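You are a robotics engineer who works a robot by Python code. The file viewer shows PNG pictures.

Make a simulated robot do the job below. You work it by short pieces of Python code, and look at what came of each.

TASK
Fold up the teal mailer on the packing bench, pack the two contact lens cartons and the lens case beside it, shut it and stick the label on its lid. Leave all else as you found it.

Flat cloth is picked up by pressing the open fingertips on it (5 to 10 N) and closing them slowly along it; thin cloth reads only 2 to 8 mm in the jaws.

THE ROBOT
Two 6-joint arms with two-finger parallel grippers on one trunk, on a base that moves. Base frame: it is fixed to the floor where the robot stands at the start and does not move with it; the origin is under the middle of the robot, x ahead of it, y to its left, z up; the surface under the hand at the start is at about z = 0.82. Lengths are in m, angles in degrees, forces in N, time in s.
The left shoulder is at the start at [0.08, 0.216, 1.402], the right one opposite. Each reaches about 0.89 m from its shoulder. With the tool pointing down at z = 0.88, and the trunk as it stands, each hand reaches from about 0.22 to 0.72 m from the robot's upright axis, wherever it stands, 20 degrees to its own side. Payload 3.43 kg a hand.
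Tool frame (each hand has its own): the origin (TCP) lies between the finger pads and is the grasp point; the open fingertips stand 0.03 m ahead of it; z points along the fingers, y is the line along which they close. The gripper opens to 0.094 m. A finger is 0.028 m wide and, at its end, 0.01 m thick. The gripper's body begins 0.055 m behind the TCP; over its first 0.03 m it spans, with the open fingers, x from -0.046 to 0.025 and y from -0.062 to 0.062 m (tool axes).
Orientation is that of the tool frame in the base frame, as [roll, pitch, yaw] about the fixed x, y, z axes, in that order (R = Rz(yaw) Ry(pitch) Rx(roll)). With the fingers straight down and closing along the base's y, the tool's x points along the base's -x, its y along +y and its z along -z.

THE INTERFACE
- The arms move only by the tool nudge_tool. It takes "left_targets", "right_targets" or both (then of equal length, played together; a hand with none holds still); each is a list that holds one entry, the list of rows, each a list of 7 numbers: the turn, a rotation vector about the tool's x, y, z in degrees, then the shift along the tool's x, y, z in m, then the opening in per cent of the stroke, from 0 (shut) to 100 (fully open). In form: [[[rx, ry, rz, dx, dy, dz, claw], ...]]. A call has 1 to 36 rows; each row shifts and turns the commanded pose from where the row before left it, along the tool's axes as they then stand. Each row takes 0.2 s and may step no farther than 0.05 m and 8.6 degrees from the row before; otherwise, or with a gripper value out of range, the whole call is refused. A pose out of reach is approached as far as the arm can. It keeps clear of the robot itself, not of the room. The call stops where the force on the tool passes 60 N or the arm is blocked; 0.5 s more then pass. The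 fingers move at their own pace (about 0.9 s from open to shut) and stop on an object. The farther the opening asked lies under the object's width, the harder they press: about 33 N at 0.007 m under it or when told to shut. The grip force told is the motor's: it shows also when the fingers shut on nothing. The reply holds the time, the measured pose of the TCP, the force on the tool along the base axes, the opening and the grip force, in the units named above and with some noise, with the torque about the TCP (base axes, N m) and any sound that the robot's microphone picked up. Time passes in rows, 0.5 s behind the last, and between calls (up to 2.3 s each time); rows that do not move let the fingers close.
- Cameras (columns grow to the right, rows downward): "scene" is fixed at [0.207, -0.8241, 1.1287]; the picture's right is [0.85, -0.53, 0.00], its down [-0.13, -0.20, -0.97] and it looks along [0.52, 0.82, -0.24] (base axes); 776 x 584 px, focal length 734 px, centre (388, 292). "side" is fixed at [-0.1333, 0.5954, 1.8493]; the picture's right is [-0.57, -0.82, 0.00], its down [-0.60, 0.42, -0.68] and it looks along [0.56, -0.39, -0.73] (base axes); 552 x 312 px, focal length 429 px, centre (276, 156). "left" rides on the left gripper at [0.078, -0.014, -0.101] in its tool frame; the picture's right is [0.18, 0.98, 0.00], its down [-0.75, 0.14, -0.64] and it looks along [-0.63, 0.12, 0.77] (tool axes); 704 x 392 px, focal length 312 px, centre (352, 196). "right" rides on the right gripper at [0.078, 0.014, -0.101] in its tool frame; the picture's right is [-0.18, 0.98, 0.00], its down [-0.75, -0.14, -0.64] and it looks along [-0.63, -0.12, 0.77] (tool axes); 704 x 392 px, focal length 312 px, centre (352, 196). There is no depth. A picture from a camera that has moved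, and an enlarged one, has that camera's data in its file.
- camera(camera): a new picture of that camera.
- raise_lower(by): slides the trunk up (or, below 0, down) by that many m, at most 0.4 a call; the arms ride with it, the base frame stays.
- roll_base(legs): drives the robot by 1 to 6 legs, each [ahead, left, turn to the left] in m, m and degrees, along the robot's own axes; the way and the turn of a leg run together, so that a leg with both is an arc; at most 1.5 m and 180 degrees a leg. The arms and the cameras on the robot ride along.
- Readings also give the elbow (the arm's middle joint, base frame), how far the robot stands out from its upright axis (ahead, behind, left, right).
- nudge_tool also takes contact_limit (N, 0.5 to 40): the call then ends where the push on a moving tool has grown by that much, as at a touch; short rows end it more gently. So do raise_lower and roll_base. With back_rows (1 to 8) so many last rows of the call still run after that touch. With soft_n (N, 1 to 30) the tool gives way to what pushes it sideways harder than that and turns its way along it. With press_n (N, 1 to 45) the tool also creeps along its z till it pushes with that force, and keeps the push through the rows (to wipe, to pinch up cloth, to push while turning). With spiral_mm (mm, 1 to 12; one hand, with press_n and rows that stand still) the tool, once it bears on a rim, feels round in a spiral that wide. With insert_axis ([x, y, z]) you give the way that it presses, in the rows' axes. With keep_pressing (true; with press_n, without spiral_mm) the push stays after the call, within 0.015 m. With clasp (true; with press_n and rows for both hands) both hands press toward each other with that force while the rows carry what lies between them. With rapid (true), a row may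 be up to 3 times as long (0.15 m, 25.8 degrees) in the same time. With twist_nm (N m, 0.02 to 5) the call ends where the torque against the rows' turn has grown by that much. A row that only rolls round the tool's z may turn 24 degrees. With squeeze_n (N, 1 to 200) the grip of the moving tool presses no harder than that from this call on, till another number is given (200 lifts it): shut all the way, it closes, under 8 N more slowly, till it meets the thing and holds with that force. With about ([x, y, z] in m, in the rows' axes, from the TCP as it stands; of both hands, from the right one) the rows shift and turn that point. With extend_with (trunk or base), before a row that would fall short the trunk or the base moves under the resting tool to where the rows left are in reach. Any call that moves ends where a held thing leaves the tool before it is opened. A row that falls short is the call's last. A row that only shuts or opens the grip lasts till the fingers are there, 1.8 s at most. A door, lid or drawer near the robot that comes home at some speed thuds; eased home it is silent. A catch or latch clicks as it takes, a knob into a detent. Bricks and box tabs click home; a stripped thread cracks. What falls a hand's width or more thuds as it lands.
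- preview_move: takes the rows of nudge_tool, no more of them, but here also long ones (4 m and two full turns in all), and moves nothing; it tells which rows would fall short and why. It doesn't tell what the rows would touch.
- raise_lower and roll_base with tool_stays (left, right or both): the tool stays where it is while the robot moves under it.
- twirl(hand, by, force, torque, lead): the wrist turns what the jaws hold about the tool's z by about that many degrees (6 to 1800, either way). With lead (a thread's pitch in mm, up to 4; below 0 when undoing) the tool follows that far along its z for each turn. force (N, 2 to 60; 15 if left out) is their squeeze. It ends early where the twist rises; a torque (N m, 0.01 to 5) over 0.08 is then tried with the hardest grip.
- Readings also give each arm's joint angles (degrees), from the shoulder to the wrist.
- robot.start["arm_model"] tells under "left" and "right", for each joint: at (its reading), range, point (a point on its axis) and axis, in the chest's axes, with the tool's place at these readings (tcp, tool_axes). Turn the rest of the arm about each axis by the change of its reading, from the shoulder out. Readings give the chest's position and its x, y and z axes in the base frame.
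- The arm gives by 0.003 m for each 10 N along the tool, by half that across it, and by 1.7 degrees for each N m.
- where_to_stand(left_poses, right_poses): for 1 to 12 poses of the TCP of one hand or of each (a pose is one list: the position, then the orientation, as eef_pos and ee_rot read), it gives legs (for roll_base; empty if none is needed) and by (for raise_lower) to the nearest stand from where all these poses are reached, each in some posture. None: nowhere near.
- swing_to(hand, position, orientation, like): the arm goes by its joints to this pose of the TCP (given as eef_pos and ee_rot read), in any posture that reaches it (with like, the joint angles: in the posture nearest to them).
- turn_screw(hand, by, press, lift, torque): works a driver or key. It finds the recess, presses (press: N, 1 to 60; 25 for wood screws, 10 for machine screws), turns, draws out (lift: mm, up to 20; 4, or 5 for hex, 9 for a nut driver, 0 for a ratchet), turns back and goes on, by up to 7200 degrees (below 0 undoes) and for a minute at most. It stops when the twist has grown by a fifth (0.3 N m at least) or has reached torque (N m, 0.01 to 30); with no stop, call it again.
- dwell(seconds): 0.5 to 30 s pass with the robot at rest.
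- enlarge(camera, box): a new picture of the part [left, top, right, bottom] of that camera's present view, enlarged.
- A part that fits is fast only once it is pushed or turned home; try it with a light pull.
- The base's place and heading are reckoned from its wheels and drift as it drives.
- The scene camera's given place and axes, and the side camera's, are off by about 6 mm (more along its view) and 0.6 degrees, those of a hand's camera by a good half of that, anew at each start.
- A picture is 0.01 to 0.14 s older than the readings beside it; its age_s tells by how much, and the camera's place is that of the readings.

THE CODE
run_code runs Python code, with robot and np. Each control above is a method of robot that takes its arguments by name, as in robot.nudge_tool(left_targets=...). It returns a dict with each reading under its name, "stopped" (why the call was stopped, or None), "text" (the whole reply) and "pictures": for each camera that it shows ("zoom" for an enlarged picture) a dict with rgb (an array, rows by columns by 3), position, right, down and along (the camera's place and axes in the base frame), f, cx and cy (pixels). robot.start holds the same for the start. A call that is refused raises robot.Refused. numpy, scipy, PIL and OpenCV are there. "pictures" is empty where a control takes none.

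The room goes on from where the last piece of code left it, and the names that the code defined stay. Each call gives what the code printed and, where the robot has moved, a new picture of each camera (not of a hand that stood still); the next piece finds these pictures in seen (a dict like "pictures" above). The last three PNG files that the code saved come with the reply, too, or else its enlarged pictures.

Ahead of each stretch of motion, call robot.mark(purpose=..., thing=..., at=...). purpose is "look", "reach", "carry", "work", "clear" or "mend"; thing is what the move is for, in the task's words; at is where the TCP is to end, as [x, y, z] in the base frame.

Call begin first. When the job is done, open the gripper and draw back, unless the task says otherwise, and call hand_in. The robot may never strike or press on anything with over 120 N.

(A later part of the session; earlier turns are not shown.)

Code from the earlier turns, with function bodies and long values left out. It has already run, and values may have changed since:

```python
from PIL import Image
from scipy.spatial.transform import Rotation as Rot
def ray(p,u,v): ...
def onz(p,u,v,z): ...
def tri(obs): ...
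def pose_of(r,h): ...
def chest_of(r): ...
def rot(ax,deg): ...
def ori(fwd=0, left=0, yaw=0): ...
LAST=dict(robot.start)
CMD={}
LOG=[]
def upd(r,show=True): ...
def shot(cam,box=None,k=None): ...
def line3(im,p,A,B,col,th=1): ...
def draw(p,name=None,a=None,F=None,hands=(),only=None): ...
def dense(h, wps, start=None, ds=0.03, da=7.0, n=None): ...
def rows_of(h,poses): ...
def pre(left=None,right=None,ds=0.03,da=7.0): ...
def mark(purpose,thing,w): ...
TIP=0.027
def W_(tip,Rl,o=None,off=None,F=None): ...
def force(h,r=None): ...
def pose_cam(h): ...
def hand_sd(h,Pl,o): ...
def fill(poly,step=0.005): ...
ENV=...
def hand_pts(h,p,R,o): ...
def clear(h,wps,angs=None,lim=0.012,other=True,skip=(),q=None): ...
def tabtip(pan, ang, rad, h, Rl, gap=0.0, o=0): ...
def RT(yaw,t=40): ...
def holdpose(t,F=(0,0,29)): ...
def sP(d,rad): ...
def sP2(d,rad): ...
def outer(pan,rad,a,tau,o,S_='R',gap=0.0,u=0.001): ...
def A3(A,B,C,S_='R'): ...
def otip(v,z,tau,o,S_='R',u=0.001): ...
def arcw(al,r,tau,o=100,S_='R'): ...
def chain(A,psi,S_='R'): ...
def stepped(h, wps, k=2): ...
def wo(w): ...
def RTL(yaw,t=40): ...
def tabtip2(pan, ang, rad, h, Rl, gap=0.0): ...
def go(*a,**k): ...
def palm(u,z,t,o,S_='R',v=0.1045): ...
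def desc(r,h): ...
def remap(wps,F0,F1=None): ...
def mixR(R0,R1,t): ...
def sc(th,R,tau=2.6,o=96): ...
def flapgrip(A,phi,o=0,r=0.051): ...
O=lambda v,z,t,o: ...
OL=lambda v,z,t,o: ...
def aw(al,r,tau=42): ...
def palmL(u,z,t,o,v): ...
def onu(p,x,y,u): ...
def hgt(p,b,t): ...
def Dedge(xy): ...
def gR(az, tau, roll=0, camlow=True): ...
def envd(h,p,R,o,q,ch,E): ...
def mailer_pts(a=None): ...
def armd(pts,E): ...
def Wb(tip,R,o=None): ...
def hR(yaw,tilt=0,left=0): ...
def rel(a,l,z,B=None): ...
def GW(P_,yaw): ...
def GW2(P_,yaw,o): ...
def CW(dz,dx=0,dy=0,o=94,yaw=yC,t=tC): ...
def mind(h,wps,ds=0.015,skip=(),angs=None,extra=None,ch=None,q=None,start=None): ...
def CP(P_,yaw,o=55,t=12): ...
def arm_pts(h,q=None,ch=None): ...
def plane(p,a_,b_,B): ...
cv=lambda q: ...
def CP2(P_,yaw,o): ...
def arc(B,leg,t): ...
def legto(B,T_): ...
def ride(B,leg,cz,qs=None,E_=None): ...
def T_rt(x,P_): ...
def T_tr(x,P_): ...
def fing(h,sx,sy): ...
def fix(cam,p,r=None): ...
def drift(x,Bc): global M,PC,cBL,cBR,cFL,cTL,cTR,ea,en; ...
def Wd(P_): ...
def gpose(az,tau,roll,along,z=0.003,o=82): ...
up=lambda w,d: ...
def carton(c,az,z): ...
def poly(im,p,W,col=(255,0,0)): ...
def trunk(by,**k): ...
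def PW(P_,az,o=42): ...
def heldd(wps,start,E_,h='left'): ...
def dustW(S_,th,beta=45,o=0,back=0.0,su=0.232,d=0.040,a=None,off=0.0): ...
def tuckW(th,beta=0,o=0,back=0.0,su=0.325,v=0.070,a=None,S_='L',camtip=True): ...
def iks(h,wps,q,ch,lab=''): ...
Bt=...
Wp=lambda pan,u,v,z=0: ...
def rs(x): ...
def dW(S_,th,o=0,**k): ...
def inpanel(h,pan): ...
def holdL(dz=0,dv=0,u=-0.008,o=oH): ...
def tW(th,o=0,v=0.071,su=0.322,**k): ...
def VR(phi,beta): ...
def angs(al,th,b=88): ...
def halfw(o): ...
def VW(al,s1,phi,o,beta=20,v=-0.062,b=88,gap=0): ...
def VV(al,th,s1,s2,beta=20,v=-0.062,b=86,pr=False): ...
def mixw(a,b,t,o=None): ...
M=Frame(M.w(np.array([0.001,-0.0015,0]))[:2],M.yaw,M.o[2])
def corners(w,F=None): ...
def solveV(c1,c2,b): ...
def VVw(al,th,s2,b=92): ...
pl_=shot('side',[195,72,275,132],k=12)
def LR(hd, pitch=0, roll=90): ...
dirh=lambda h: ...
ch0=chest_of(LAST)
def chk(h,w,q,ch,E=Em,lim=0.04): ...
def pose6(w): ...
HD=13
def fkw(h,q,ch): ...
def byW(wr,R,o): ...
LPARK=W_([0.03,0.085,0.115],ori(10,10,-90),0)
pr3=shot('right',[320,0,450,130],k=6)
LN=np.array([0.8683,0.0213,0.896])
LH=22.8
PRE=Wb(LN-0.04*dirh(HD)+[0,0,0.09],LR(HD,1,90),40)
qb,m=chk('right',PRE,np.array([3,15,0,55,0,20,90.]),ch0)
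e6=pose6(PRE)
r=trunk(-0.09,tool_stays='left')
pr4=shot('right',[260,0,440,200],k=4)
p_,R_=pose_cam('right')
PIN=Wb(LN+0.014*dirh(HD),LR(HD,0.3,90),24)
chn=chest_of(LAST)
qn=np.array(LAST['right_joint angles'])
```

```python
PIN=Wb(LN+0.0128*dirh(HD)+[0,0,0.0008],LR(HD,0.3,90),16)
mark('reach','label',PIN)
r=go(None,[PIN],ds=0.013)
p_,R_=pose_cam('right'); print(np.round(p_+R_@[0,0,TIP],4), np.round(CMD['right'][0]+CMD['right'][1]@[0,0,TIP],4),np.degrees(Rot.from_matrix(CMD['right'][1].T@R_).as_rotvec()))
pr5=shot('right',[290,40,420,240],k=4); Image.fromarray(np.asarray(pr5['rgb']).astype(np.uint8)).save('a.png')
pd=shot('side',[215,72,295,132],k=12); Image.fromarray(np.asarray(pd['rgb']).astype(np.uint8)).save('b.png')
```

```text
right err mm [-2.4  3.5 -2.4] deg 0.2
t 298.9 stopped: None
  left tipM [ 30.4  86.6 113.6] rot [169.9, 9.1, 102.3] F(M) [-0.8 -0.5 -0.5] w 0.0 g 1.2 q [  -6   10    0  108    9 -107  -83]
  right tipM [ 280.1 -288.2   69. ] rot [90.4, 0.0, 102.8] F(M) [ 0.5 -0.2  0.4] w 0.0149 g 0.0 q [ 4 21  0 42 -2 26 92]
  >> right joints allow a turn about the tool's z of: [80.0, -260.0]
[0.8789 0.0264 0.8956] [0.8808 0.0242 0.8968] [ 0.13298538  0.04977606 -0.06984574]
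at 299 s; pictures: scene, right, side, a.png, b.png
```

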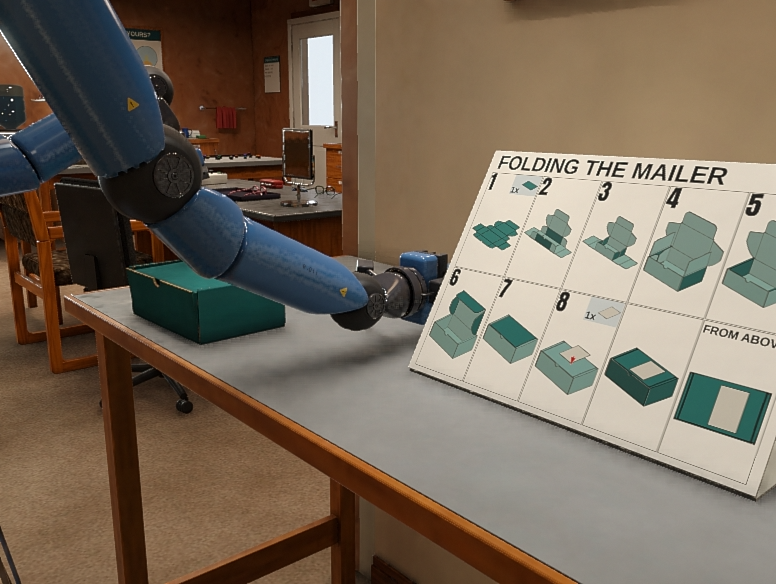

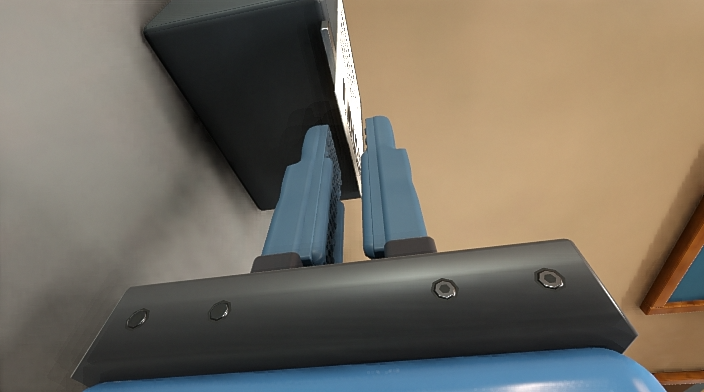

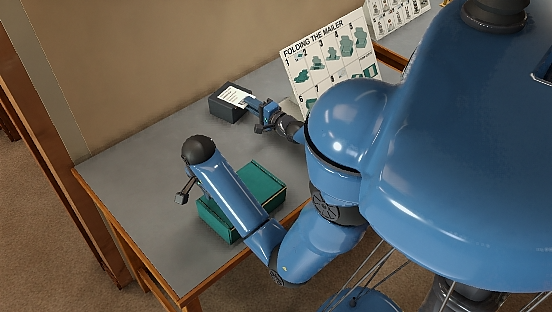

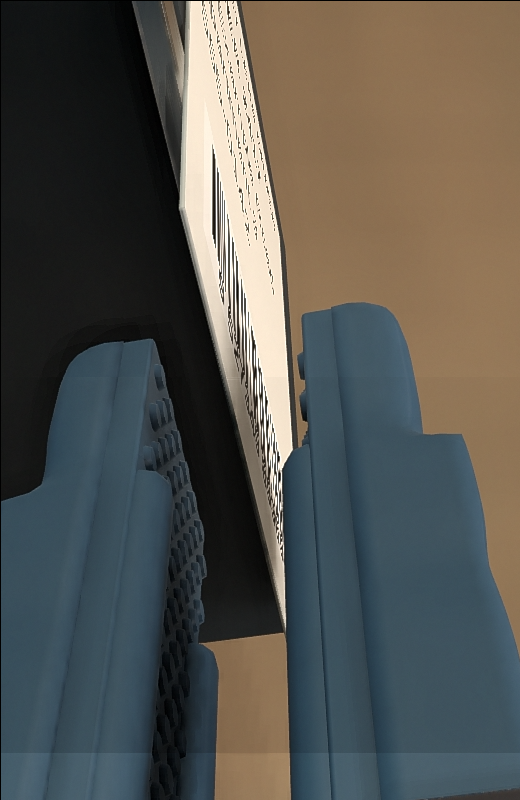

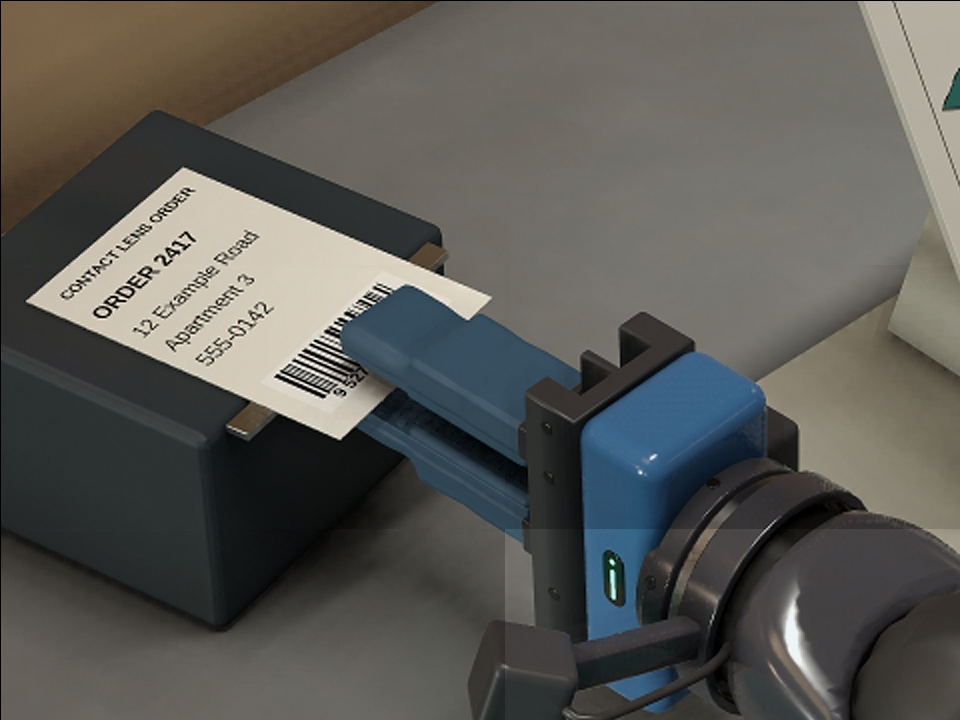

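```python
X,res=tri([(pr3,173,115),(pr5,184,208)]); print(np.round(X,4),res,'in tool',np.round(R_.T@(X-p_)*1000,1))
# heights in the tool frame from this picture alone, given the lateral position
def ontool(p,uv,axis,val,pp,RR):
    o,d=ray(p,*uv); o=RR.T@(o-pp); d=RR.T@d; return np.round((o+d*(val-o[axis])/d[axis])*1000,1)
print('corner',ontool(pr5,(184,208),0,0.0352,p_,R_))
print('finger lo',ontool(pr5,(153,340),0,0.0138,p_,R_),'hi',ontool(pr5,(303,313),0,0.0138,p_,R_))
print('edge far',ontool(pr5,(286,630),0,-0.035,p_,R_))
```

```text
[0.8533 0.0559 0.8961] [array([-0.7,  2.6]), array([ 0.2, -3.4])] in tool [34.6  0.4  8.8]
corner [35.2  0.6  6.4]
finger lo [13.8 -8.4 26.1] hi [13.8  8.3 26.7]
edge far [-35.   -1.3  32. ]
at 299 s; pictures: none, as the robot has not moved
```

```python
w=(CMD['right'][0],CMD['right'][1],0)
mark('reach','label',w)
r=go(None,[w,w,w,w])
print(LAST['right_width'],force('right'))
w2=(w[0]-0.03*dirh(LH)+[0,0,0.006],w[1],0)
mark('carry','label',w2)
r=go(None,[w2],ds=0.005,contact_limit=12)
print(r['stopped'])
pr5=shot('right',[290,0,420,240],k=4); Image.fromarray(np.asarray(pr5['rgb']).astype(np.uint8)).save('a.png')
pd=shot('side',[205,72,285,132],k=12); Image.fromarray(np.asarray(pd['rgb']).astype(np.uint8)).save('b.png')
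```

```text
right err mm [-2.4  3.3 -2. ] deg 0.2
t 300.0 stopped: None
  left tipM [ 30.3  86.7 113.7] rot [169.9, 9.1, 102.3] F(M) [-0.3  0.7 -0.3] w 0.0 g 0.8 q [  -6   10    0  108    9 -107  -83]
  right tipM [ 280.1 -288.4   69.4] rot [90.4, 0.0, 102.8] F(M) [-0.  -1.   0.5] w 0.0 g 25.4 q [ 4 21  0 43 -2 26 92]
  >> right joints allow a turn about the tool's z of: [80.0, -260.0]
0.0 [ 0.4 -0.8  0.7]
right err mm [-1.8 -0.1 -1.7] deg 0.3
t 301.9 stopped: None
  left tipM [ 30.1  86.7 113.7] rot [169.9, 9.1, 102.3] F(M) [ 0.   0.1 -0.4] w 0.0 g 1.3 q [  -6   10    0  108    9 -107  -83]
  right tipM [ 251.2 -297.4   75.6] rot [90.5, 0.0, 102.8] F(M) [0.1 0.3 0.5] w 0.0 g 25.3 q [ 5 14  0 55 -6 21 95]
  >> right joints allow a turn about the tool's z of: [70.0, -270.0]
None
at 302 s; pictures: scene, right, side, a.png, b.png
```

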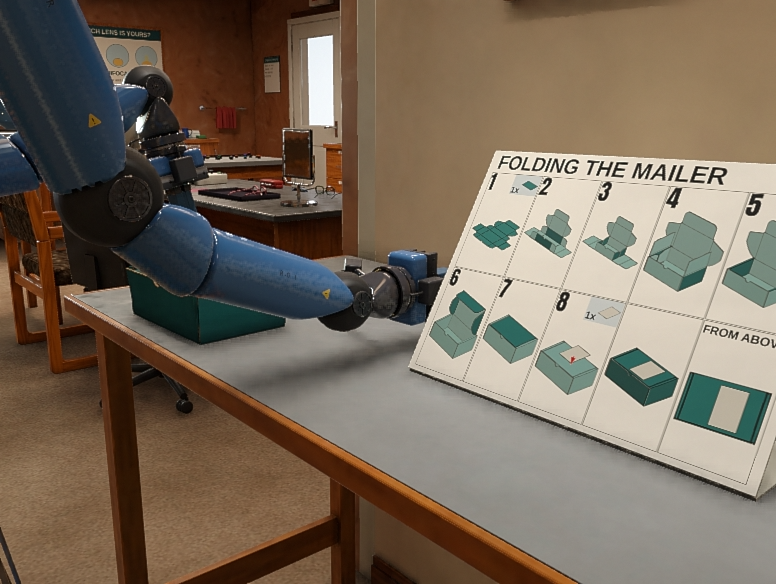

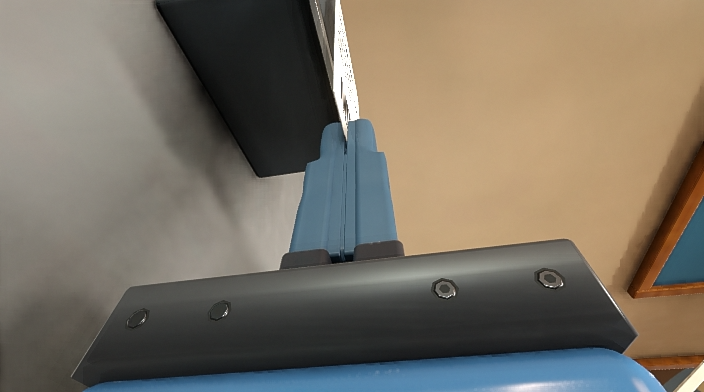

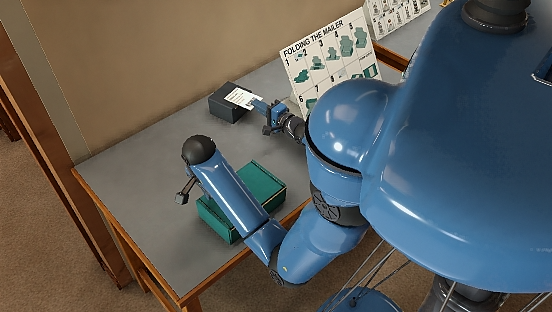

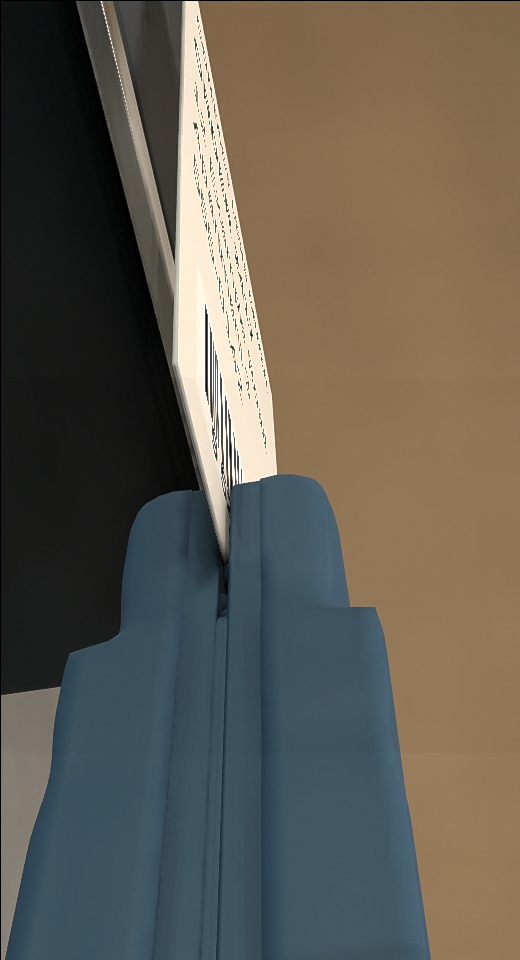

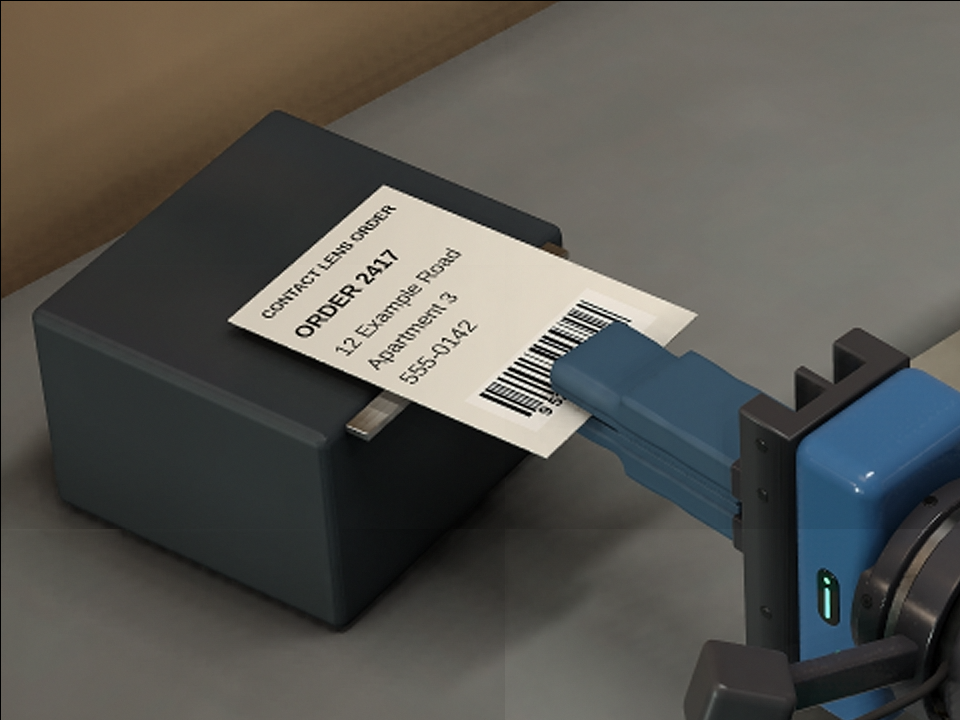

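```python
p_,R_=pose_cam('right')
for a,b in(((177,364),(545,458)),((272,398),(385,185))):
    X,res=tri([(pr5,*a),(pd,*b)]); print(np.round(X,4),res,'in tool',np.round(R_.T@(X-p_)*1000,1))
zc=(p_+R_@[0,0,0.06])[2]
LT=np.array([R_.T@(onz(pd,*uv,zc-0.0005)-p_) for uv in((545,458),(698,314),(385,185),(228,321))]); print(np.round(LT*1000,1))
ax=(LT[2]+LT[3]-LT[0]-LT[1]); print('angle',np.degrees(np.arctan2(ax[0],ax[2])))
def prevw(h,wps):
    D=dense(h,wps,ds=0.08,da=20); return robot.preview_move(**{h+'_targets':[rows_of(h,D)]})['text']
OFFH=10.0
def PL(u,v,z,pitch=5,o=0): return Wb(M.w(np.array([u,v,z])),LR(M.yaw-OFFH,pitch,90),o)
Bn=np.array(LAST['robot x, y, heading']); print(Bn)
for a_,l_,dz in((0,0,0),(-0.06,0,0),(-0.06,0.06,0),(-0.12,0,0),(-0.12,0.06,0),(0,0.12,0),(-0.06,0,0.05),(-0.12,0,0.05),(-0.10,0.08,0.05)):
    sh=a_*dirh(Bn[2])+l_*dirh(Bn[2]+90)+[0,0,dz]
    W=[(CMD['right'][0]+[-0.15,-0.02,0.1],CMD['right'][1],0)]+[(w[0]-sh,w[1],0) for w in(PL(-0.05,-0.12,0.16),PL(-0.048,-0.02,0.084),PL(-0.095,-0.02,0.086))]
    print((a_,l_,dz),prevw('right',W)[:420])
```

```text
[0.8267 0.0435 0.9013] [array([-6.2, -8.7]), array([ 2.7, -1.7])] in tool [35.7 -0.6  8.4]
[0.9607 0.0169 0.9005] [array([-3.6, -6.1]), array([ 3.9, -2.2])] in tool [-20.4  -0.5 132.9]
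[[ 36.6  -0.8   8.5]
 [-38.8  -0.8  21.6]
 [-18.4   0.  132.3]
 [ 56.8   0.  119.1]]
angle 10.396037134385836
[ 0.0957  0.0669 15.6   ]
(0, 0, 0) right hand would fall short: row 4, 5, 6, 7, 8, 9 (row 4: joint 6 at its end (1 is at the shoulder); short by 0.02 m and 1.0 degrees; no clear posture reaches the last pose from here; it does with the base -0.071 m ahead and 0.071 to the left; with extend_with the robot looks for a place from which the rows are in reach)
(-0.06, 0, 0) right hand would fall short: row 5, 6, 7, 8, 9 (row 5: joint 6 at its end (1 is at the shoulder); short by 0.056 m and 3.0 degrees; no clear posture reaches the last pose from here; it does with the base 0.0 m ahead and 0.1 to the left; it does with the tool turned by [-1.0, 30.0, 0.0] degrees about the base axes; with extend_with the robot looks for a place from which the rows are in reach)
(-0.06, 0.06, 0) right hand would fall short: row 5, 6, 7, 8 (row 5: joint 6 at its end (1 is at the shoulder); short by 0.074 m and 6.0 degrees; another posture of the arm reaches the last pose; with extend_with the robot looks for a place from which the rows are in reach)
(-0.12, 0, 0) right hand would fall short: row 6, 7, 8, 9 (row 6: joint 6 at its end (1 is at the shoulder); short by 0.011 m and 1.0 degrees; no clear posture reaches the last pose from here; it does with the base 0.071 m ahead and 0.071 to the left; it does with the tool turned by [-1.0, 15.0, 0.0] degrees about the base axes; with extend_with the robot looks for a place from which the rows are in reach)
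(-0.12, 0.06, 0) right hand would fall short: row 6, 7, 8 (row 6: joint 6 at its end (1 is at the shoulder); short by 0.06 m and 0.0 degrees; another posture of the arm reaches the last pose; with extend_with the robot looks for a place from which the rows are in reach)
(0, 0.12, 0) right hand would fall short: row 4, 5, 6, 7, 8 (row 4: joint 6 at its end (1 is at the shoulder); short by 0.02 m and 1.0 degrees; no clear posture reaches the last pose from here; it does with the base 0.0 m ahead and 0.1 to the left; it does with the tool turned by [1.0, 11.0, 11.0] degrees about the base axes; with extend_with the robot looks for a place from which the rows are in reach)
(-0.06, 0, 0.05) right hand would fall short: row 4, 5, 6, 7, 8, 9 (row 4: joint 6 at its end (1 is at the shoulder); short by 0.047 m and 3.0 degrees; no clear posture reaches the last pose from here; it does with the base 0.0 m ahead and 0.1 to the left; it does with the tool turned by [-1.0, 30.0, 0.0] degrees about the base axes; with extend_with the robot looks for a place from which the rows are in reach)
(-0.12, 0, 0.05) right hand would fall short: row 4, 5, 6, 7, 8, 9 (row 4: joint 6 at its end (1 is at the shoulder); short by 0.034 m and 2.0 degrees; no clear posture reaches the last pose from here; it does with the base 0.071 m ahead and 0.071 to the left; it does with the tool turned by [-1.0, 15.0, 0.0] degrees about the base axes; with extend_with the robot looks for a place from which the rows are in reach)
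(-0.1, 0.08, 0.05) right hand would fall short: row 4, 5, 6, 7, 8 (row 4: joint 6 at its end (1 is at the shoulder); short by 0.044 m and 4.0 degrees; another posture of the arm reaches the last pose; with extend_with the robot looks for a place from which the rows are in reach)
at 302 s; pictures: scene, side
```

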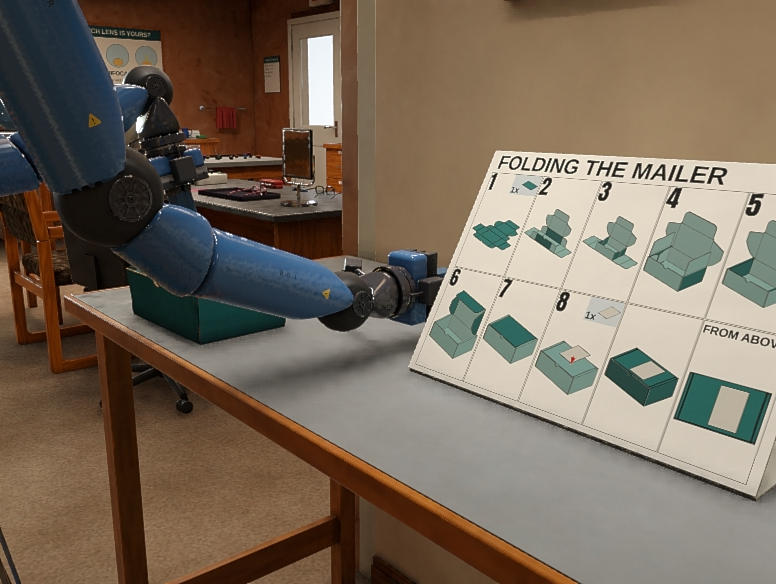

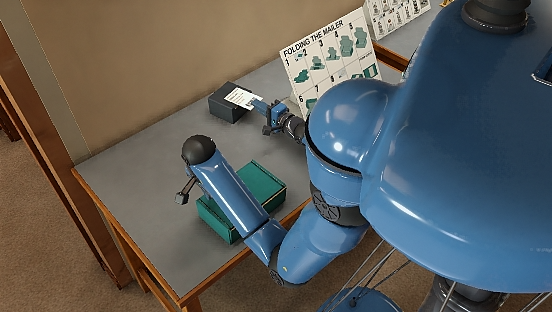

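```python
LT=np.array([[36.2,-0.5,8.5],[-38.6,-0.5,21.6],[-19.2,-0.5,133.0],[55.7,-0.5,119.8]])/1000; OFFH=10.0
LNt=(LT[0]+LT[1])/2
def PLw(u,v,z,pitch=5,o=0,yaw=None):
    # label's near-edge middle at M(u,v,z)
    R=rot([0,0,1],(M.yaw if yaw is None else yaw))@rot([0,1,0],pitch)@rot([0,0,1],-OFFH)@LR(0,0,90)
    return (M.w(np.array([u,v,z]))-R@LNt,R,o)
Em=dict(ENV,mailer=mailer_pts())
for a_,l_,dz in((-0.09,0.11,0.06),(-0.10,0.13,0.06)):
    sh=a_*dirh(Bn[2])+l_*dirh(Bn[2]+90)+[0,0,dz]
    st=(CMD['right'][0]+sh,CMD['right'][1],0); print('after ride',np.round(M.l(st[0]+st[1]@LNt),3))
    W=[PLw(0.03,-0.135,0.150,0),PLw(-0.045,-0.07,0.142,2),PLw(-0.059,-0.022,0.105,4),PLw(-0.059,-0.022,0.083,5),PLw(-0.11,-0.022,0.086,5,20)]
    ch=(chn[0]+sh,chn[1]); q=np.array(LAST['right_joint angles'])
    for w in [st]+dense('right',W,start=st[:2],ds=0.04,da=8):
        q,m=chk('right',w,q,ch,lim=0.03); print('  ',np.round(M.l(w[0]+w[1]@LNt),3),m)
    print((a_,l_,dz),prevw('right',[(w[0]-sh,w[1],w[2]) for w in W])[:420])
    for w in(LPARK,W_([0.04,-0.022,0.075],ori(0,0,-90),0),W_([-0.05,-0.022,0.075],ori(0,0,-90),0),W_([-0.05,-0.022,0.13],ori(0,0,-90),0)): print('  L',chk('left',w,np.array(LAST['left_joint angles']),ch,E={})[1])
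```

```text
after ride [ 0.145 -0.194  0.137]
   [ 0.145 -0.194  0.137] q[5, 14, 55, -7, 21, 96]  elbow [ 0.23 -0.01  1.11] wr [0.51 0.04 0.96] 
   [ 0.116 -0.179  0.14 ] q[1, 8, 63, 13, 19, 78]  elbow [ 0.2  -0.01  1.1 ] wr [0.48 0.06 0.97] 
   [ 0.087 -0.165  0.144] q[-3, 3, 70, 34, 20, 57]  elbow [ 0.17 -0.01  1.1 ] wr [0.44 0.08 0.97] body-mailer 27
   [ 0.059 -0.15   0.147] q[-8, -1, 75, 52, 24, 41]  elbow [ 0.14 -0.02  1.09] wr [0.41 0.1  0.97] body-mailer 20
   [ 0.03  -0.135  0.15 ] q[-14, -4, 80, 63, 31, 30]  elbow [ 0.12 -0.03  1.09] wr [0.38 0.12 0.98] body-mailer 23
   [ 0.005 -0.113  0.147] q[-19, -7, 82, 69, 35, 25]  elbow [ 0.11 -0.04  1.09] wr [0.35 0.13 0.98] body-mailer 21
   [-0.02  -0.092  0.145] q[-25, -9, 84, 74, 41, 22]  elbow [ 0.1  -0.05  1.09] wr [0.32 0.15 0.98] body-mailer 24
   [-0.045 -0.07   0.142] q[-32, -10, 85, 78, 47, 19]  elbow [ 0.09 -0.05  1.09] wr [0.29 0.16 0.98] 
   [-0.052 -0.046  0.123] q[-37, -8, 80, 79, 51, 20]  elbow [ 0.1  -0.04  1.09] wr [0.28 0.19 0.96] 
   [-0.059 -0.022  0.105] q[-41, -5, 74, 80, 56, 22]  elbow [ 0.12 -0.03  1.09] wr [0.27 0.21 0.95] fing-mailer 20
   [-0.059 -0.022  0.083] q[-41, -4, 69, 79, 56, 26]  elbow [ 0.12 -0.02  1.09] wr [0.27 0.21 0.93] fing-mailer -1
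   [-0.084 -0.022  0.084] q[-45, -6, 72, 81, 59, 24]  elbow [ 0.11 -0.04  1.09] wr [0.25 0.2  0.93] fing-mailer -2
   [-0.11  -0.022  0.086] q[-49, -9, 75, 83, 63, 24]  elbow [ 0.1  -0.05  1.09] wr [0.22 0.2  0.93] fing-mailer 22
(-0.09, 0.11, 0.06) every row is in reach
  L q[-17, 26, 74, 7, -88, -75]  elbow [0.19 0.38 1.15] wr [0.51 0.37 1.17] 
  L q[-30, 56, 13, 0, -69, -64] FAIL 0.050 elbow [0.31 0.31 1.28] wr [0.58 0.24 1.14] 
  L q[-34, 29, 63, 0, -92, -60]  elbow [0.2  0.32 1.16] wr [0.5  0.22 1.13] 
  L q[-34, 29, 72, 0, -102, -60]  elbow [0.2  0.32 1.16] wr [0.5  0.22 1.19] 
after ride [ 0.133 -0.175  0.137]
   [ 0.133 -0.175  0.137] q[5, 14, 55, -7, 21, 96]  elbow [0.22 0.01 1.11] wr [0.5  0.06 0.96] 
   [ 0.099 -0.162  0.141] q[1, 7, 65, 17, 19, 74]  elbow [0.18 0.   1.1 ] wr [0.46 0.08 0.97] body-mailer 27
   [ 0.065 -0.148  0.146] q[-4, 1, 73, 42, 21, 50]  elbow [ 0.14 -0.    1.1 ] wr [0.42 0.1  0.97] body-mailer 19
   [ 0.03  -0.135  0.15 ] q[-10, -4, 79, 59, 27, 34]  elbow [ 0.11 -0.01  1.09] wr [0.38 0.12 0.98] body-mailer 23
   [ 0.005 -0.113  0.147] q[-15, -6, 81, 66, 31, 28]  elbow [ 0.1  -0.02  1.09] wr [0.35 0.13 0.98] body-mailer 21
   [-0.02  -0.092  0.145] q[-21, -9, 84, 71, 36, 24]  elbow [ 0.08 -0.03  1.09] wr [0.32 0.15 0.98] body-mailer 24
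   [-0.045 -0.07   0.142] q[-27, -11, 85, 76, 42, 20]  elbow [ 0.08 -0.04  1.09] wr [0.29 0.16 0.98] 
   [-0.052 -0.046  0.123] q[-32, -9, 81, 77, 47, 21]  elbow [ 0.09 -0.03  1.09] wr [0.28 0.19 0.96] 
   [-0.059 -0.022  0.105] q[-37, -6, 75, 78, 52, 23]  elbow [ 0.1  -0.02  1.09] wr [0.27 0.21 0.95] fing-mailer 20
   [-0.059 -0.022  0.083] q[-37, -4, 70, 76, 52, 27]  elbow [ 0.1  -0.01  1.09] wr [0.27 0.21 0.93] fing-mailer -1
   [-0.084 -0.022  0.084] q[-41, -7, 73, 79, 55, 25]  elbow [ 0.09 -0.02  1.09] wr [0.25 0.2  0.93] fing-mailer -2
   [-0.11  -0.022  0.086] q[-45, -10, 76, 81, 59, 24]  elbow [ 0.08 -0.04  1.09] wr [0.22 0.2  0.93] fing-mailer 22
(-0.1, 0.13, 0.06) every row is in reach
  L q[-19, 28, 70, 7, -86, -73]  elbow [0.19 0.39 1.16] wr [0.51 0.37 1.17] 
  L q[-31, 60, 5, 0, -65, -63] FAIL 0.023 elbow [0.3  0.31 1.31] wr [0.57 0.24 1.14] 
  L q[-35, 33, 56, 0, -89, -58]  elbow [0.2  0.32 1.18] wr [0.5  0.22 1.13] 
  L q[-35, 33, 66, 0, -99, -58]  elbow [0.2  0.32 1.17] wr [0.5  0.22 1.19]
at 302 s; pictures: scene, side
```

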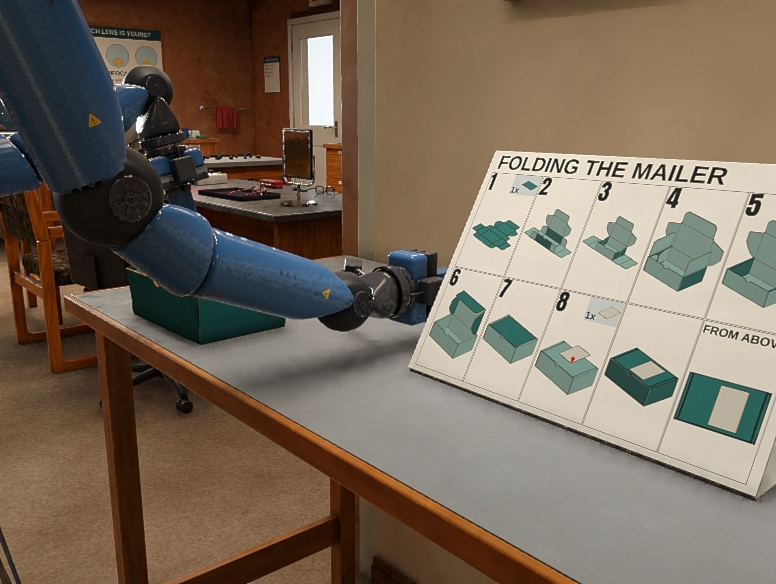

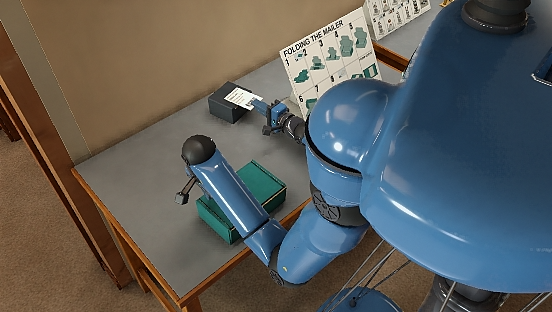

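```python
RLP=ori(4,12,-90)
def lowest(R,o=0):
    w=halfw(o)+0.009; C=np.array([[sx*0.0135,sy*w,TIP] for sx in(-1,1) for sy in(-1,1)]); return C[np.argmin((C@R.T)[:,2])]
OFFL=lowest(RLP); print(OFFL); OFFL=np.array([0,OFFL[1],TIP])
def LPw(u,v,z): return W_([u,v,z],RLP,0,OFFL)
for a_,l_,dz in((-0.07,0.10,0.05),(-0.06,0.11,0.05)):
    sh=a_*dirh(Bn[2])+l_*dirh(Bn[2]+90)+[0,0,dz]
    st=(CMD['right'][0]+sh,CMD['right'][1],0); ch=(chn[0]+sh,chn[1]); q=np.array(LAST['right_joint angles'])
    print('after ride',np.round(M.l(st[0]+st[1]@LNt),3),chk('right',st,q,ch,lim=0.06)[1])
    W=[PLw(0.03,-0.135,0.150,0),PLw(-0.045,-0.07,0.142,2),PLw(-0.059,-0.022,0.105,5),PLw(-0.059,-0.022,0.089,7.5),PLw(-0.115,-0.03,0.10,7.5,20)]
    print([int(chk('right',w,q,ch)[0][5]) for w in dense('right',W[:1],start=st[:2],ds=0.02,da=8)])
    print((a_,l_,dz),prevw('right',[(w[0]-sh,w[1],w[2]) for w in W])[:420])
    for w in(LPw(0.045,-0.022,0.075),LPw(-0.045,-0.022,0.072),LPw(-0.045,-0.022,0.13)): print('  L',chk('left',w,np.array([-25,35,0,55,0,-80,-65.]),ch,E={})[1])
print(Dedge(Bn)); Bt=arc(Bn,[-0.07,0.10,0],1); print(Bt,Dedge(Bt),np.linalg.norm(Bt[:2]-[0.43,0.47]),np.linalg.norm(Bn[:2]-[0.43,0.47]))
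Image.fromarray(np.asarray(shot('side')['rgb']).astype(np.uint8)).resize((1104,624)).save('a.png')
print([ (round(l['time']),l['robot x, y, heading']) for i,l in enumerate(LOG) if 'robot x, y, heading' in l and (i==0 or np.abs(np.array(l['robot x, y, heading'])-np.array(LOG[i-1].get('robot x, y, heading',[9,9,9]))).max()>0.02 ) and 'time' in l][:40])
```

```text
[ 0.0135 -0.0095  0.027 ]
after ride [ 0.165 -0.203  0.127] q[5, 14, 55, -7, 21, 96]  elbow [ 0.26 -0.01  1.1 ] wr [0.53 0.04 0.95] wrist-mailer 57, cam-mailer 44, fore-mailer 57
[19, 18, 18, 19, 21, 24, 28, 32]
(-0.07, 0.1, 0.05) every row is in reach
  L q[-30, 33, 57, -2, -78, -63]  elbow [0.24 0.32 1.16] wr [0.55 0.25 1.13] 
  L q[-35, 18, 80, -3, -86, -59]  elbow [0.16 0.33 1.11] wr [0.46 0.23 1.13] 
  L q[-35, 19, 89, -3, -96, -59]  elbow [0.17 0.33 1.12] wr [0.46 0.23 1.18] 
after ride [ 0.175 -0.192  0.127] q[5, 14, 55, -7, 21, 96]  elbow [ 0.26 -0.    1.1 ] wr [0.54 0.05 0.95] wrist-mailer 48, cam-mailer 43, fore-mailer 48
[19, 17, 17, 18, 20, 23, 27, 31]
(-0.06, 0.11, 0.05) every row is in reach
  L q[-31, 32, 58, -2, -78, -62]  elbow [0.24 0.33 1.16] wr [0.55 0.25 1.13] 
  L q[-36, 18, 81, -3, -87, -57]  elbow [0.16 0.34 1.11] wr [0.46 0.23 1.13] 
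  L q[-36, 19, 90, -3, -96, -57]  elbow [0.17 0.34 1.12] wr [0.46 0.23 1.18] 
0.3583150423772857
Traceback (most recent call last):
  File "code215", line 14, in <module>
    print(Dedge(Bn)); Bt=arc(Bn,[-0.07,0.10,0],1); print(Bt,Dedge(Bt),np.linalg.norm(Bt[:2]-[0.43,0.47]),np.linalg.norm(Bn[:2]-[0.43,0.47]))
                                                                                     ~~~~~~^~~~~~~~~~~~
TypeError: unsupported operand type(s) for -: 'list' and 'list'
at 302 s; pictures: scene, side
```

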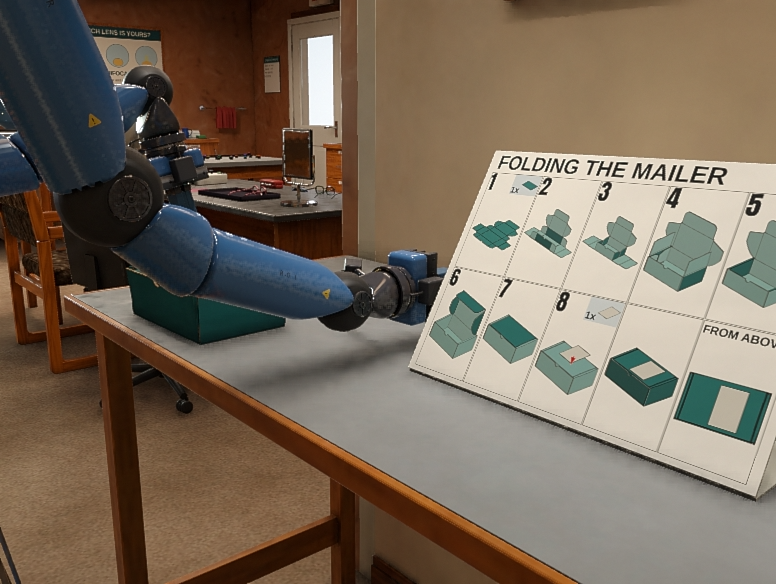

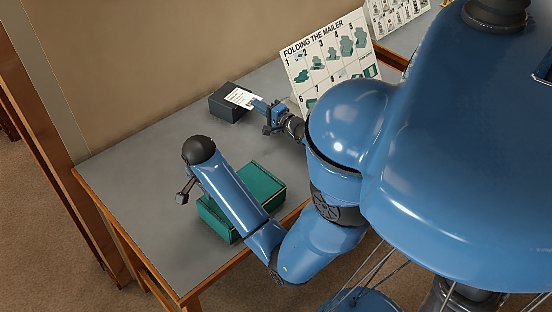

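```python
Bt=np.array(arc(Bn,[-0.07,0.10,0],1)); print(Bt,Dedge(Bt))
for B in(Bn,Bt): print('leg in robot axes',np.round(rot([0,0,1],-B[2])[:2,:2]@(np.array([0.43,0.47])-B[:2]),3))
prev=None
for l in LOG:
    b=l.get('robot x, y, heading')
    if b is not None and (prev is None or np.abs(np.array(b)-prev).max()>0.15 or np.abs(np.array(b)-prev)[:2].max()>0.01): print(l.get('time'),b,l.get('stands out')); prev=np.array(b)
print(LAST['stands out'])
```

```text
[ 0.00138664  0.14439187 15.6       ] 0.43845842250201916
leg in robot axes [0.43  0.298]
leg in robot axes [0.5   0.198]
2.0 [0.0964, 0.0637, 14.9] [0.583, 0.397, 0.484, 0.374]
212.0 [0.2104, 0.0486, -43.1] [0.541, 0.399, 0.321, 0.382]
233.2 [0.0957, 0.0669, 15.6] [0.48, 0.397, 0.379, 0.375]
[0.717, 0.397, 0.379, 0.375]
at 302 s; pictures: none, as the robot has not moved
```

```python
tgt=PLw(-0.059,-0.022,0.089,7.5)
mark('carry','label',tgt)
r=trunk(0.05,tool_stays='left')
assert r['stopped'] is None
r=upd(robot.roll_base(legs=[[-0.07,0.10,0]],tool_stays='left'))
print(r['robot x, y, heading'],r['chest position'])
for h in('left','right'):
    p_,R_=pose_cam(h); print(h,np.round(M.l(p_+R_@[0,0,TIP])*1000,1), np.round(M.l(CMD[h][0]+CMD[h][1]@[0,0,TIP])*1000,1)); CMD[h]=(p_,R_)
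pL=shot('left'); Image.fromarray(draw(pL,None,only=('f','sL','sR','lid','r1L','r1R','b'))).resize((1408,784)).save('a.png')
pd=shot('side',[180,70,330,250],k=5); im=draw(pd,None,only=('f','sL','sR','lid','r1L','r1R','b'))
p_,R_=pose_cam('right'); Wl=p_+LT@R_.T
for i in range(4): line3(im,pd,Wl[i],Wl[(i+1)%4],(255,255,0))
Image.fromarray(im).save('b.png')
```

```text
t 303.3 stopped: None
  left tipM [ 29.7  86.2 112.2] rot [170.0, 9.1, 102.3] F(M) [-0.3  0.2  0. ] w 0.0 g 1.3 q [ -6   8   0 102   8 -99 -84]
  right tipM [ 250.6 -295.9  125. ] rot [90.4, 0.0, 102.8] F(M) [-0.1  0.   0. ] w 0.0 g 25.0 q [ 5 13  0 56 -6 20 95]
chest [0.0961, 0.0713, 1.4435]
t 306.4 stopped: None
  left tipM [ 30.3  82.7 112.4] rot [169.9, 9.0, 102.2] F(M) [0.4 0.6 0.5] w 0.0 g 1.6 q [-17  22   0  82   6 -92 -75]
  right tipM [ 175.2 -203.7  124.7] rot [90.4, -0.1, 102.7] F(M) [-0.8  1.3  0.8] w 0.0 g 25.0 q [ 5 13  0 56 -6 20 95]
[0.002, 0.147, 15.4] [0.002, 0.1476, 1.4441]
left [ 30.2  83.3 112.2] [ 30.  85. 115.]
right [ 177.  -204.2  127.1] [ 253.  -297.1  123.8]
at 306 s; pictures: scene, right, side, a.png, b.png
```

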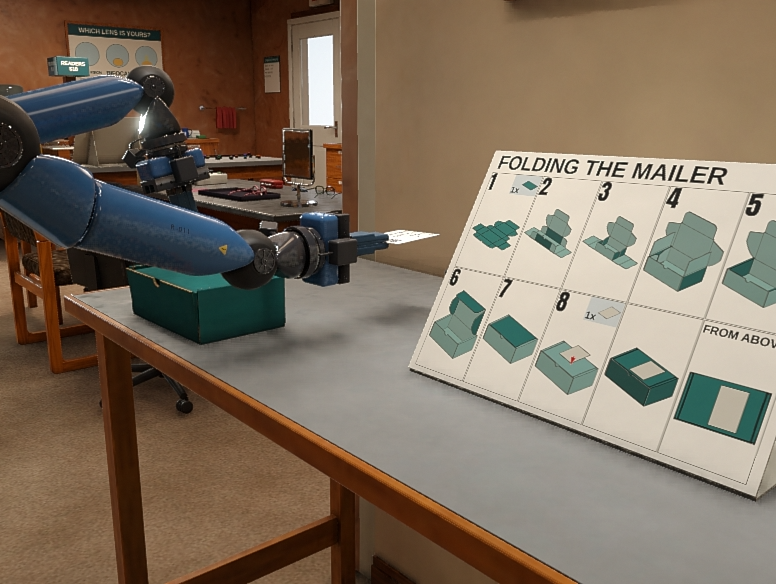

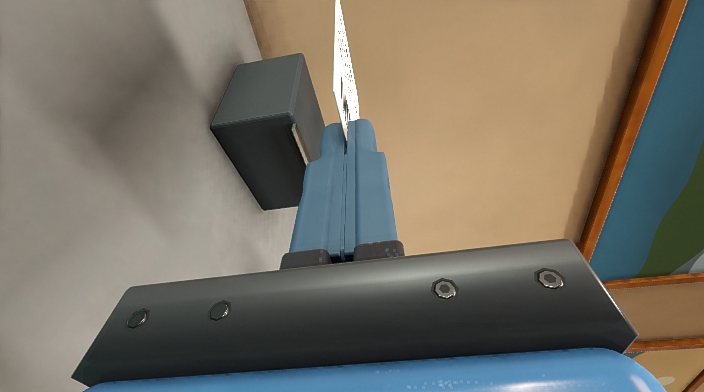

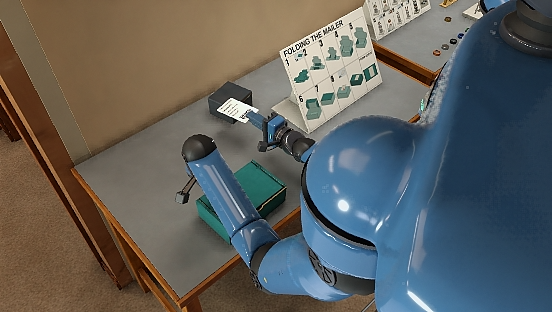

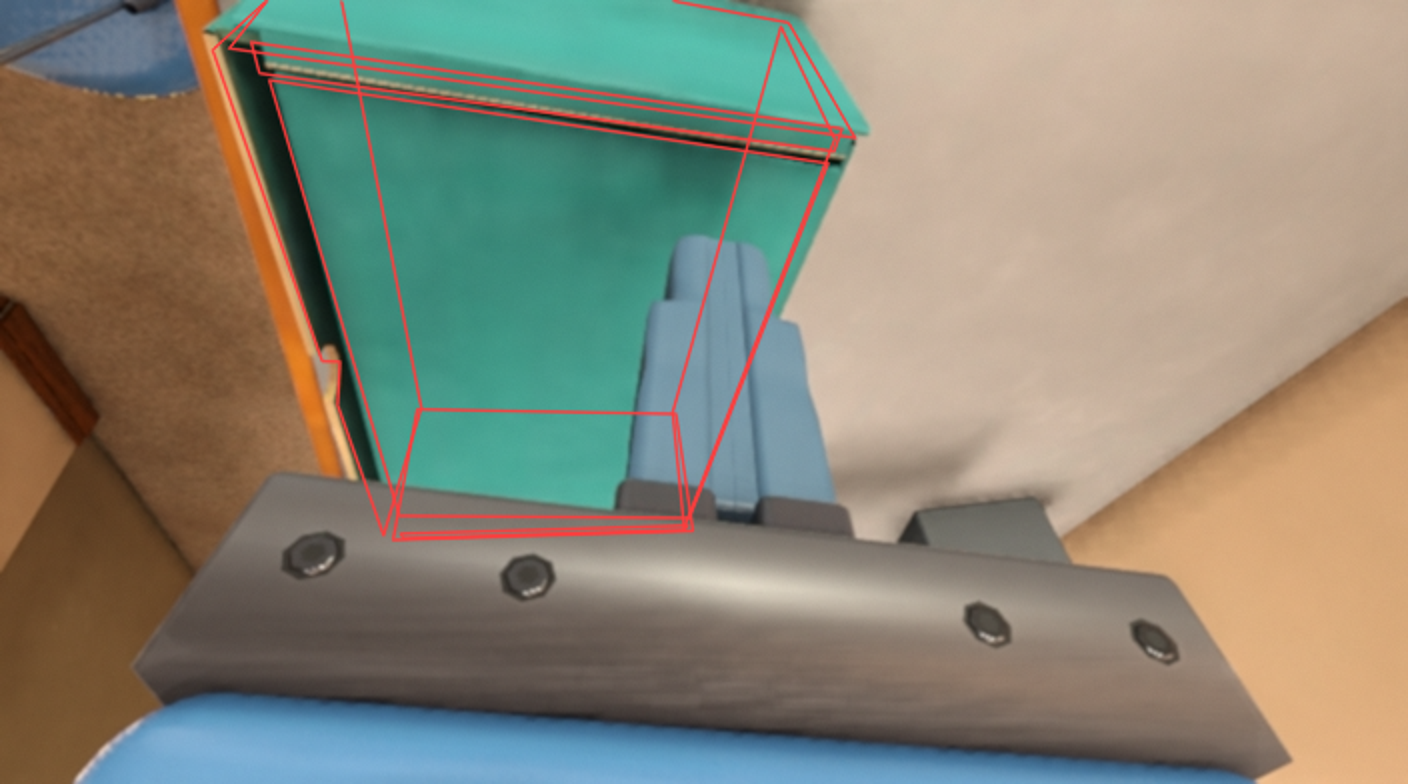

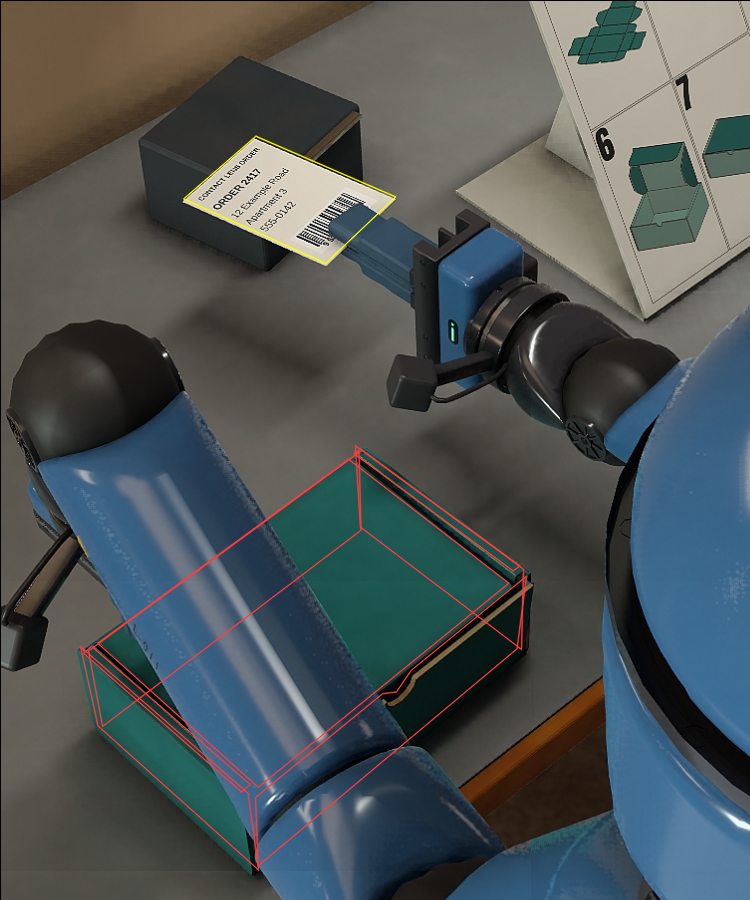

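```python
W=[PLw(0.09,-0.168,0.142,0),PLw(0.03,-0.135,0.150,0),PLw(-0.04,-0.075,0.144,3),PLw(-0.058,-0.035,0.122,6),PLw(-0.059,-0.022,0.104,7.5)]
chn=chest_of(LAST); q=np.array(LAST['right_joint angles']); EL=dict(Em,left=arm_pts('left'))
for w in dense('right',W,ds=0.03,da=8):
    q,m=chk('right',w,q,chn,E=EL,lim=0.035); print('  ',np.round(M.l(w[0]+w[1]@LNt),3),m.split('elbow')[0],m.split(']')[-1])
pre(None,W,ds=0.022)
```

```text
[ 0.14  -0.193  0.132] q[1, 8, 64, 17, 18, 73]    
   [ 0.115 -0.181  0.137] q[-4, 4, 70, 41, 20, 51]    body-mailer 35, wrist-mailer 31, fore-mailer 31
   [ 0.09  -0.168  0.142] q[-8, 1, 75, 58, 26, 35]    body-mailer 20, wrist-mailer 32
   [ 0.07  -0.157  0.145] q[-11, -2, 79, 63, 28, 30]    body-mailer 18, wrist-mailer 33
   [ 0.05  -0.146  0.147] q[-14, -5, 82, 67, 30, 27]    body-mailer 20
   [ 0.03  -0.135  0.15 ] q[-17, -8, 85, 70, 33, 23]    body-mailer 23
   [ 0.013 -0.12   0.148] q[-21, -9, 87, 74, 36, 20]    body-mailer 22
   [-0.005 -0.105  0.147] q[-26, -11, 89, 78, 40, 17]    body-mailer 24
   [-0.022 -0.09   0.145] q[-30, -12, 90, 81, 44, 15]    body-mailer 27
   [-0.04  -0.075  0.144] q[-35, -13, 91, 83, 49, 13]    
   [-0.049 -0.055  0.133] q[-40, -12, 89, 86, 53, 12]    
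   [-0.058 -0.035  0.122] q[-44, -10, 86, 88, 57, 11]    
   [-0.059 -0.022  0.104] q[-46, -8, 82, 89, 58, 13]    fing-mailer 20
17 rows: every row is in reach
at 306 s; pictures: scene, side
```

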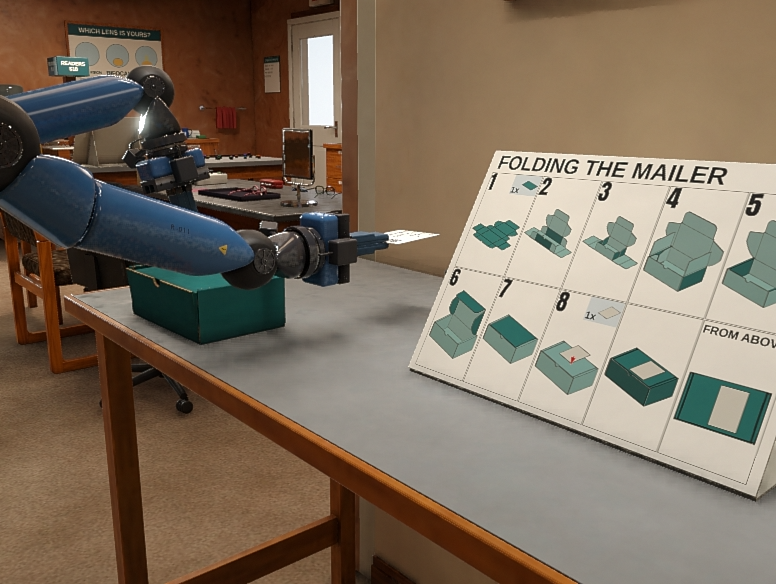

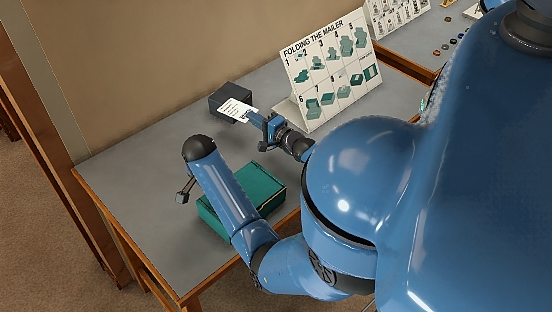

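```python
W=[PLw(0.125,-0.186,0.140,-1),PLw(0.085,-0.167,0.150,0),PLw(0.03,-0.135,0.154,1),PLw(-0.04,-0.075,0.146,3),PLw(-0.058,-0.035,0.122,6),PLw(-0.059,-0.022,0.104,7.5)]
mark('carry','label',tgt)
r=go(None,W,ds=0.02)
p_,R_=pose_cam('right'); Wl=p_+LT@R_.T; print(np.round(M.l(Wl)*1000,1))
def drawL(p,name,only=('f','sL','sR','lid','r1L','r1R','b'),k=1):
    im=draw(p,None,only=only)
    for i in range(4): line3(im,p,Wl[i],Wl[(i+1)%4],(255,255,0))
    Image.fromarray(im).resize((im.shape[1]*k,im.shape[0]*k)).save(name)
pL=shot('left'); drawL(pL,'a.png',k=2)
pR=shot('right'); drawL(pR,'b.png',k=2)
ps=shot('scene',[120,215,300,350],k=5); drawL(ps,'c.png')
```

```text
right err mm [-0.5 -0.2 -0. ] deg 0.3
t 311.5 stopped: None
  left tipM [ 30.   83.  112.5] rot [169.9, 9.1, 102.2] F(M) [-1.   0.   0.3] w 0.0 g 1.4 q [-17  22   0  82   6 -92 -75]
  right tipM [-47.6 -23.  102.9] rot [97.3, 1.1, 92.5] F(M) [-1.1 -0.1 -0.3] w 0.0 g 25.4 q [-46  -8   0  83  89  58  13]
  >> right joints allow a turn about the tool's z of: [160.0, -180.0]
[[-59.8  14.4 106.6]
 [-59.5 -61.6 106.5]
 [ 52.6 -61.2  92. ]
 [ 52.2  14.9  92.1]]
at 312 s; pictures: scene, right, side, a.png, b.png, c.png
```

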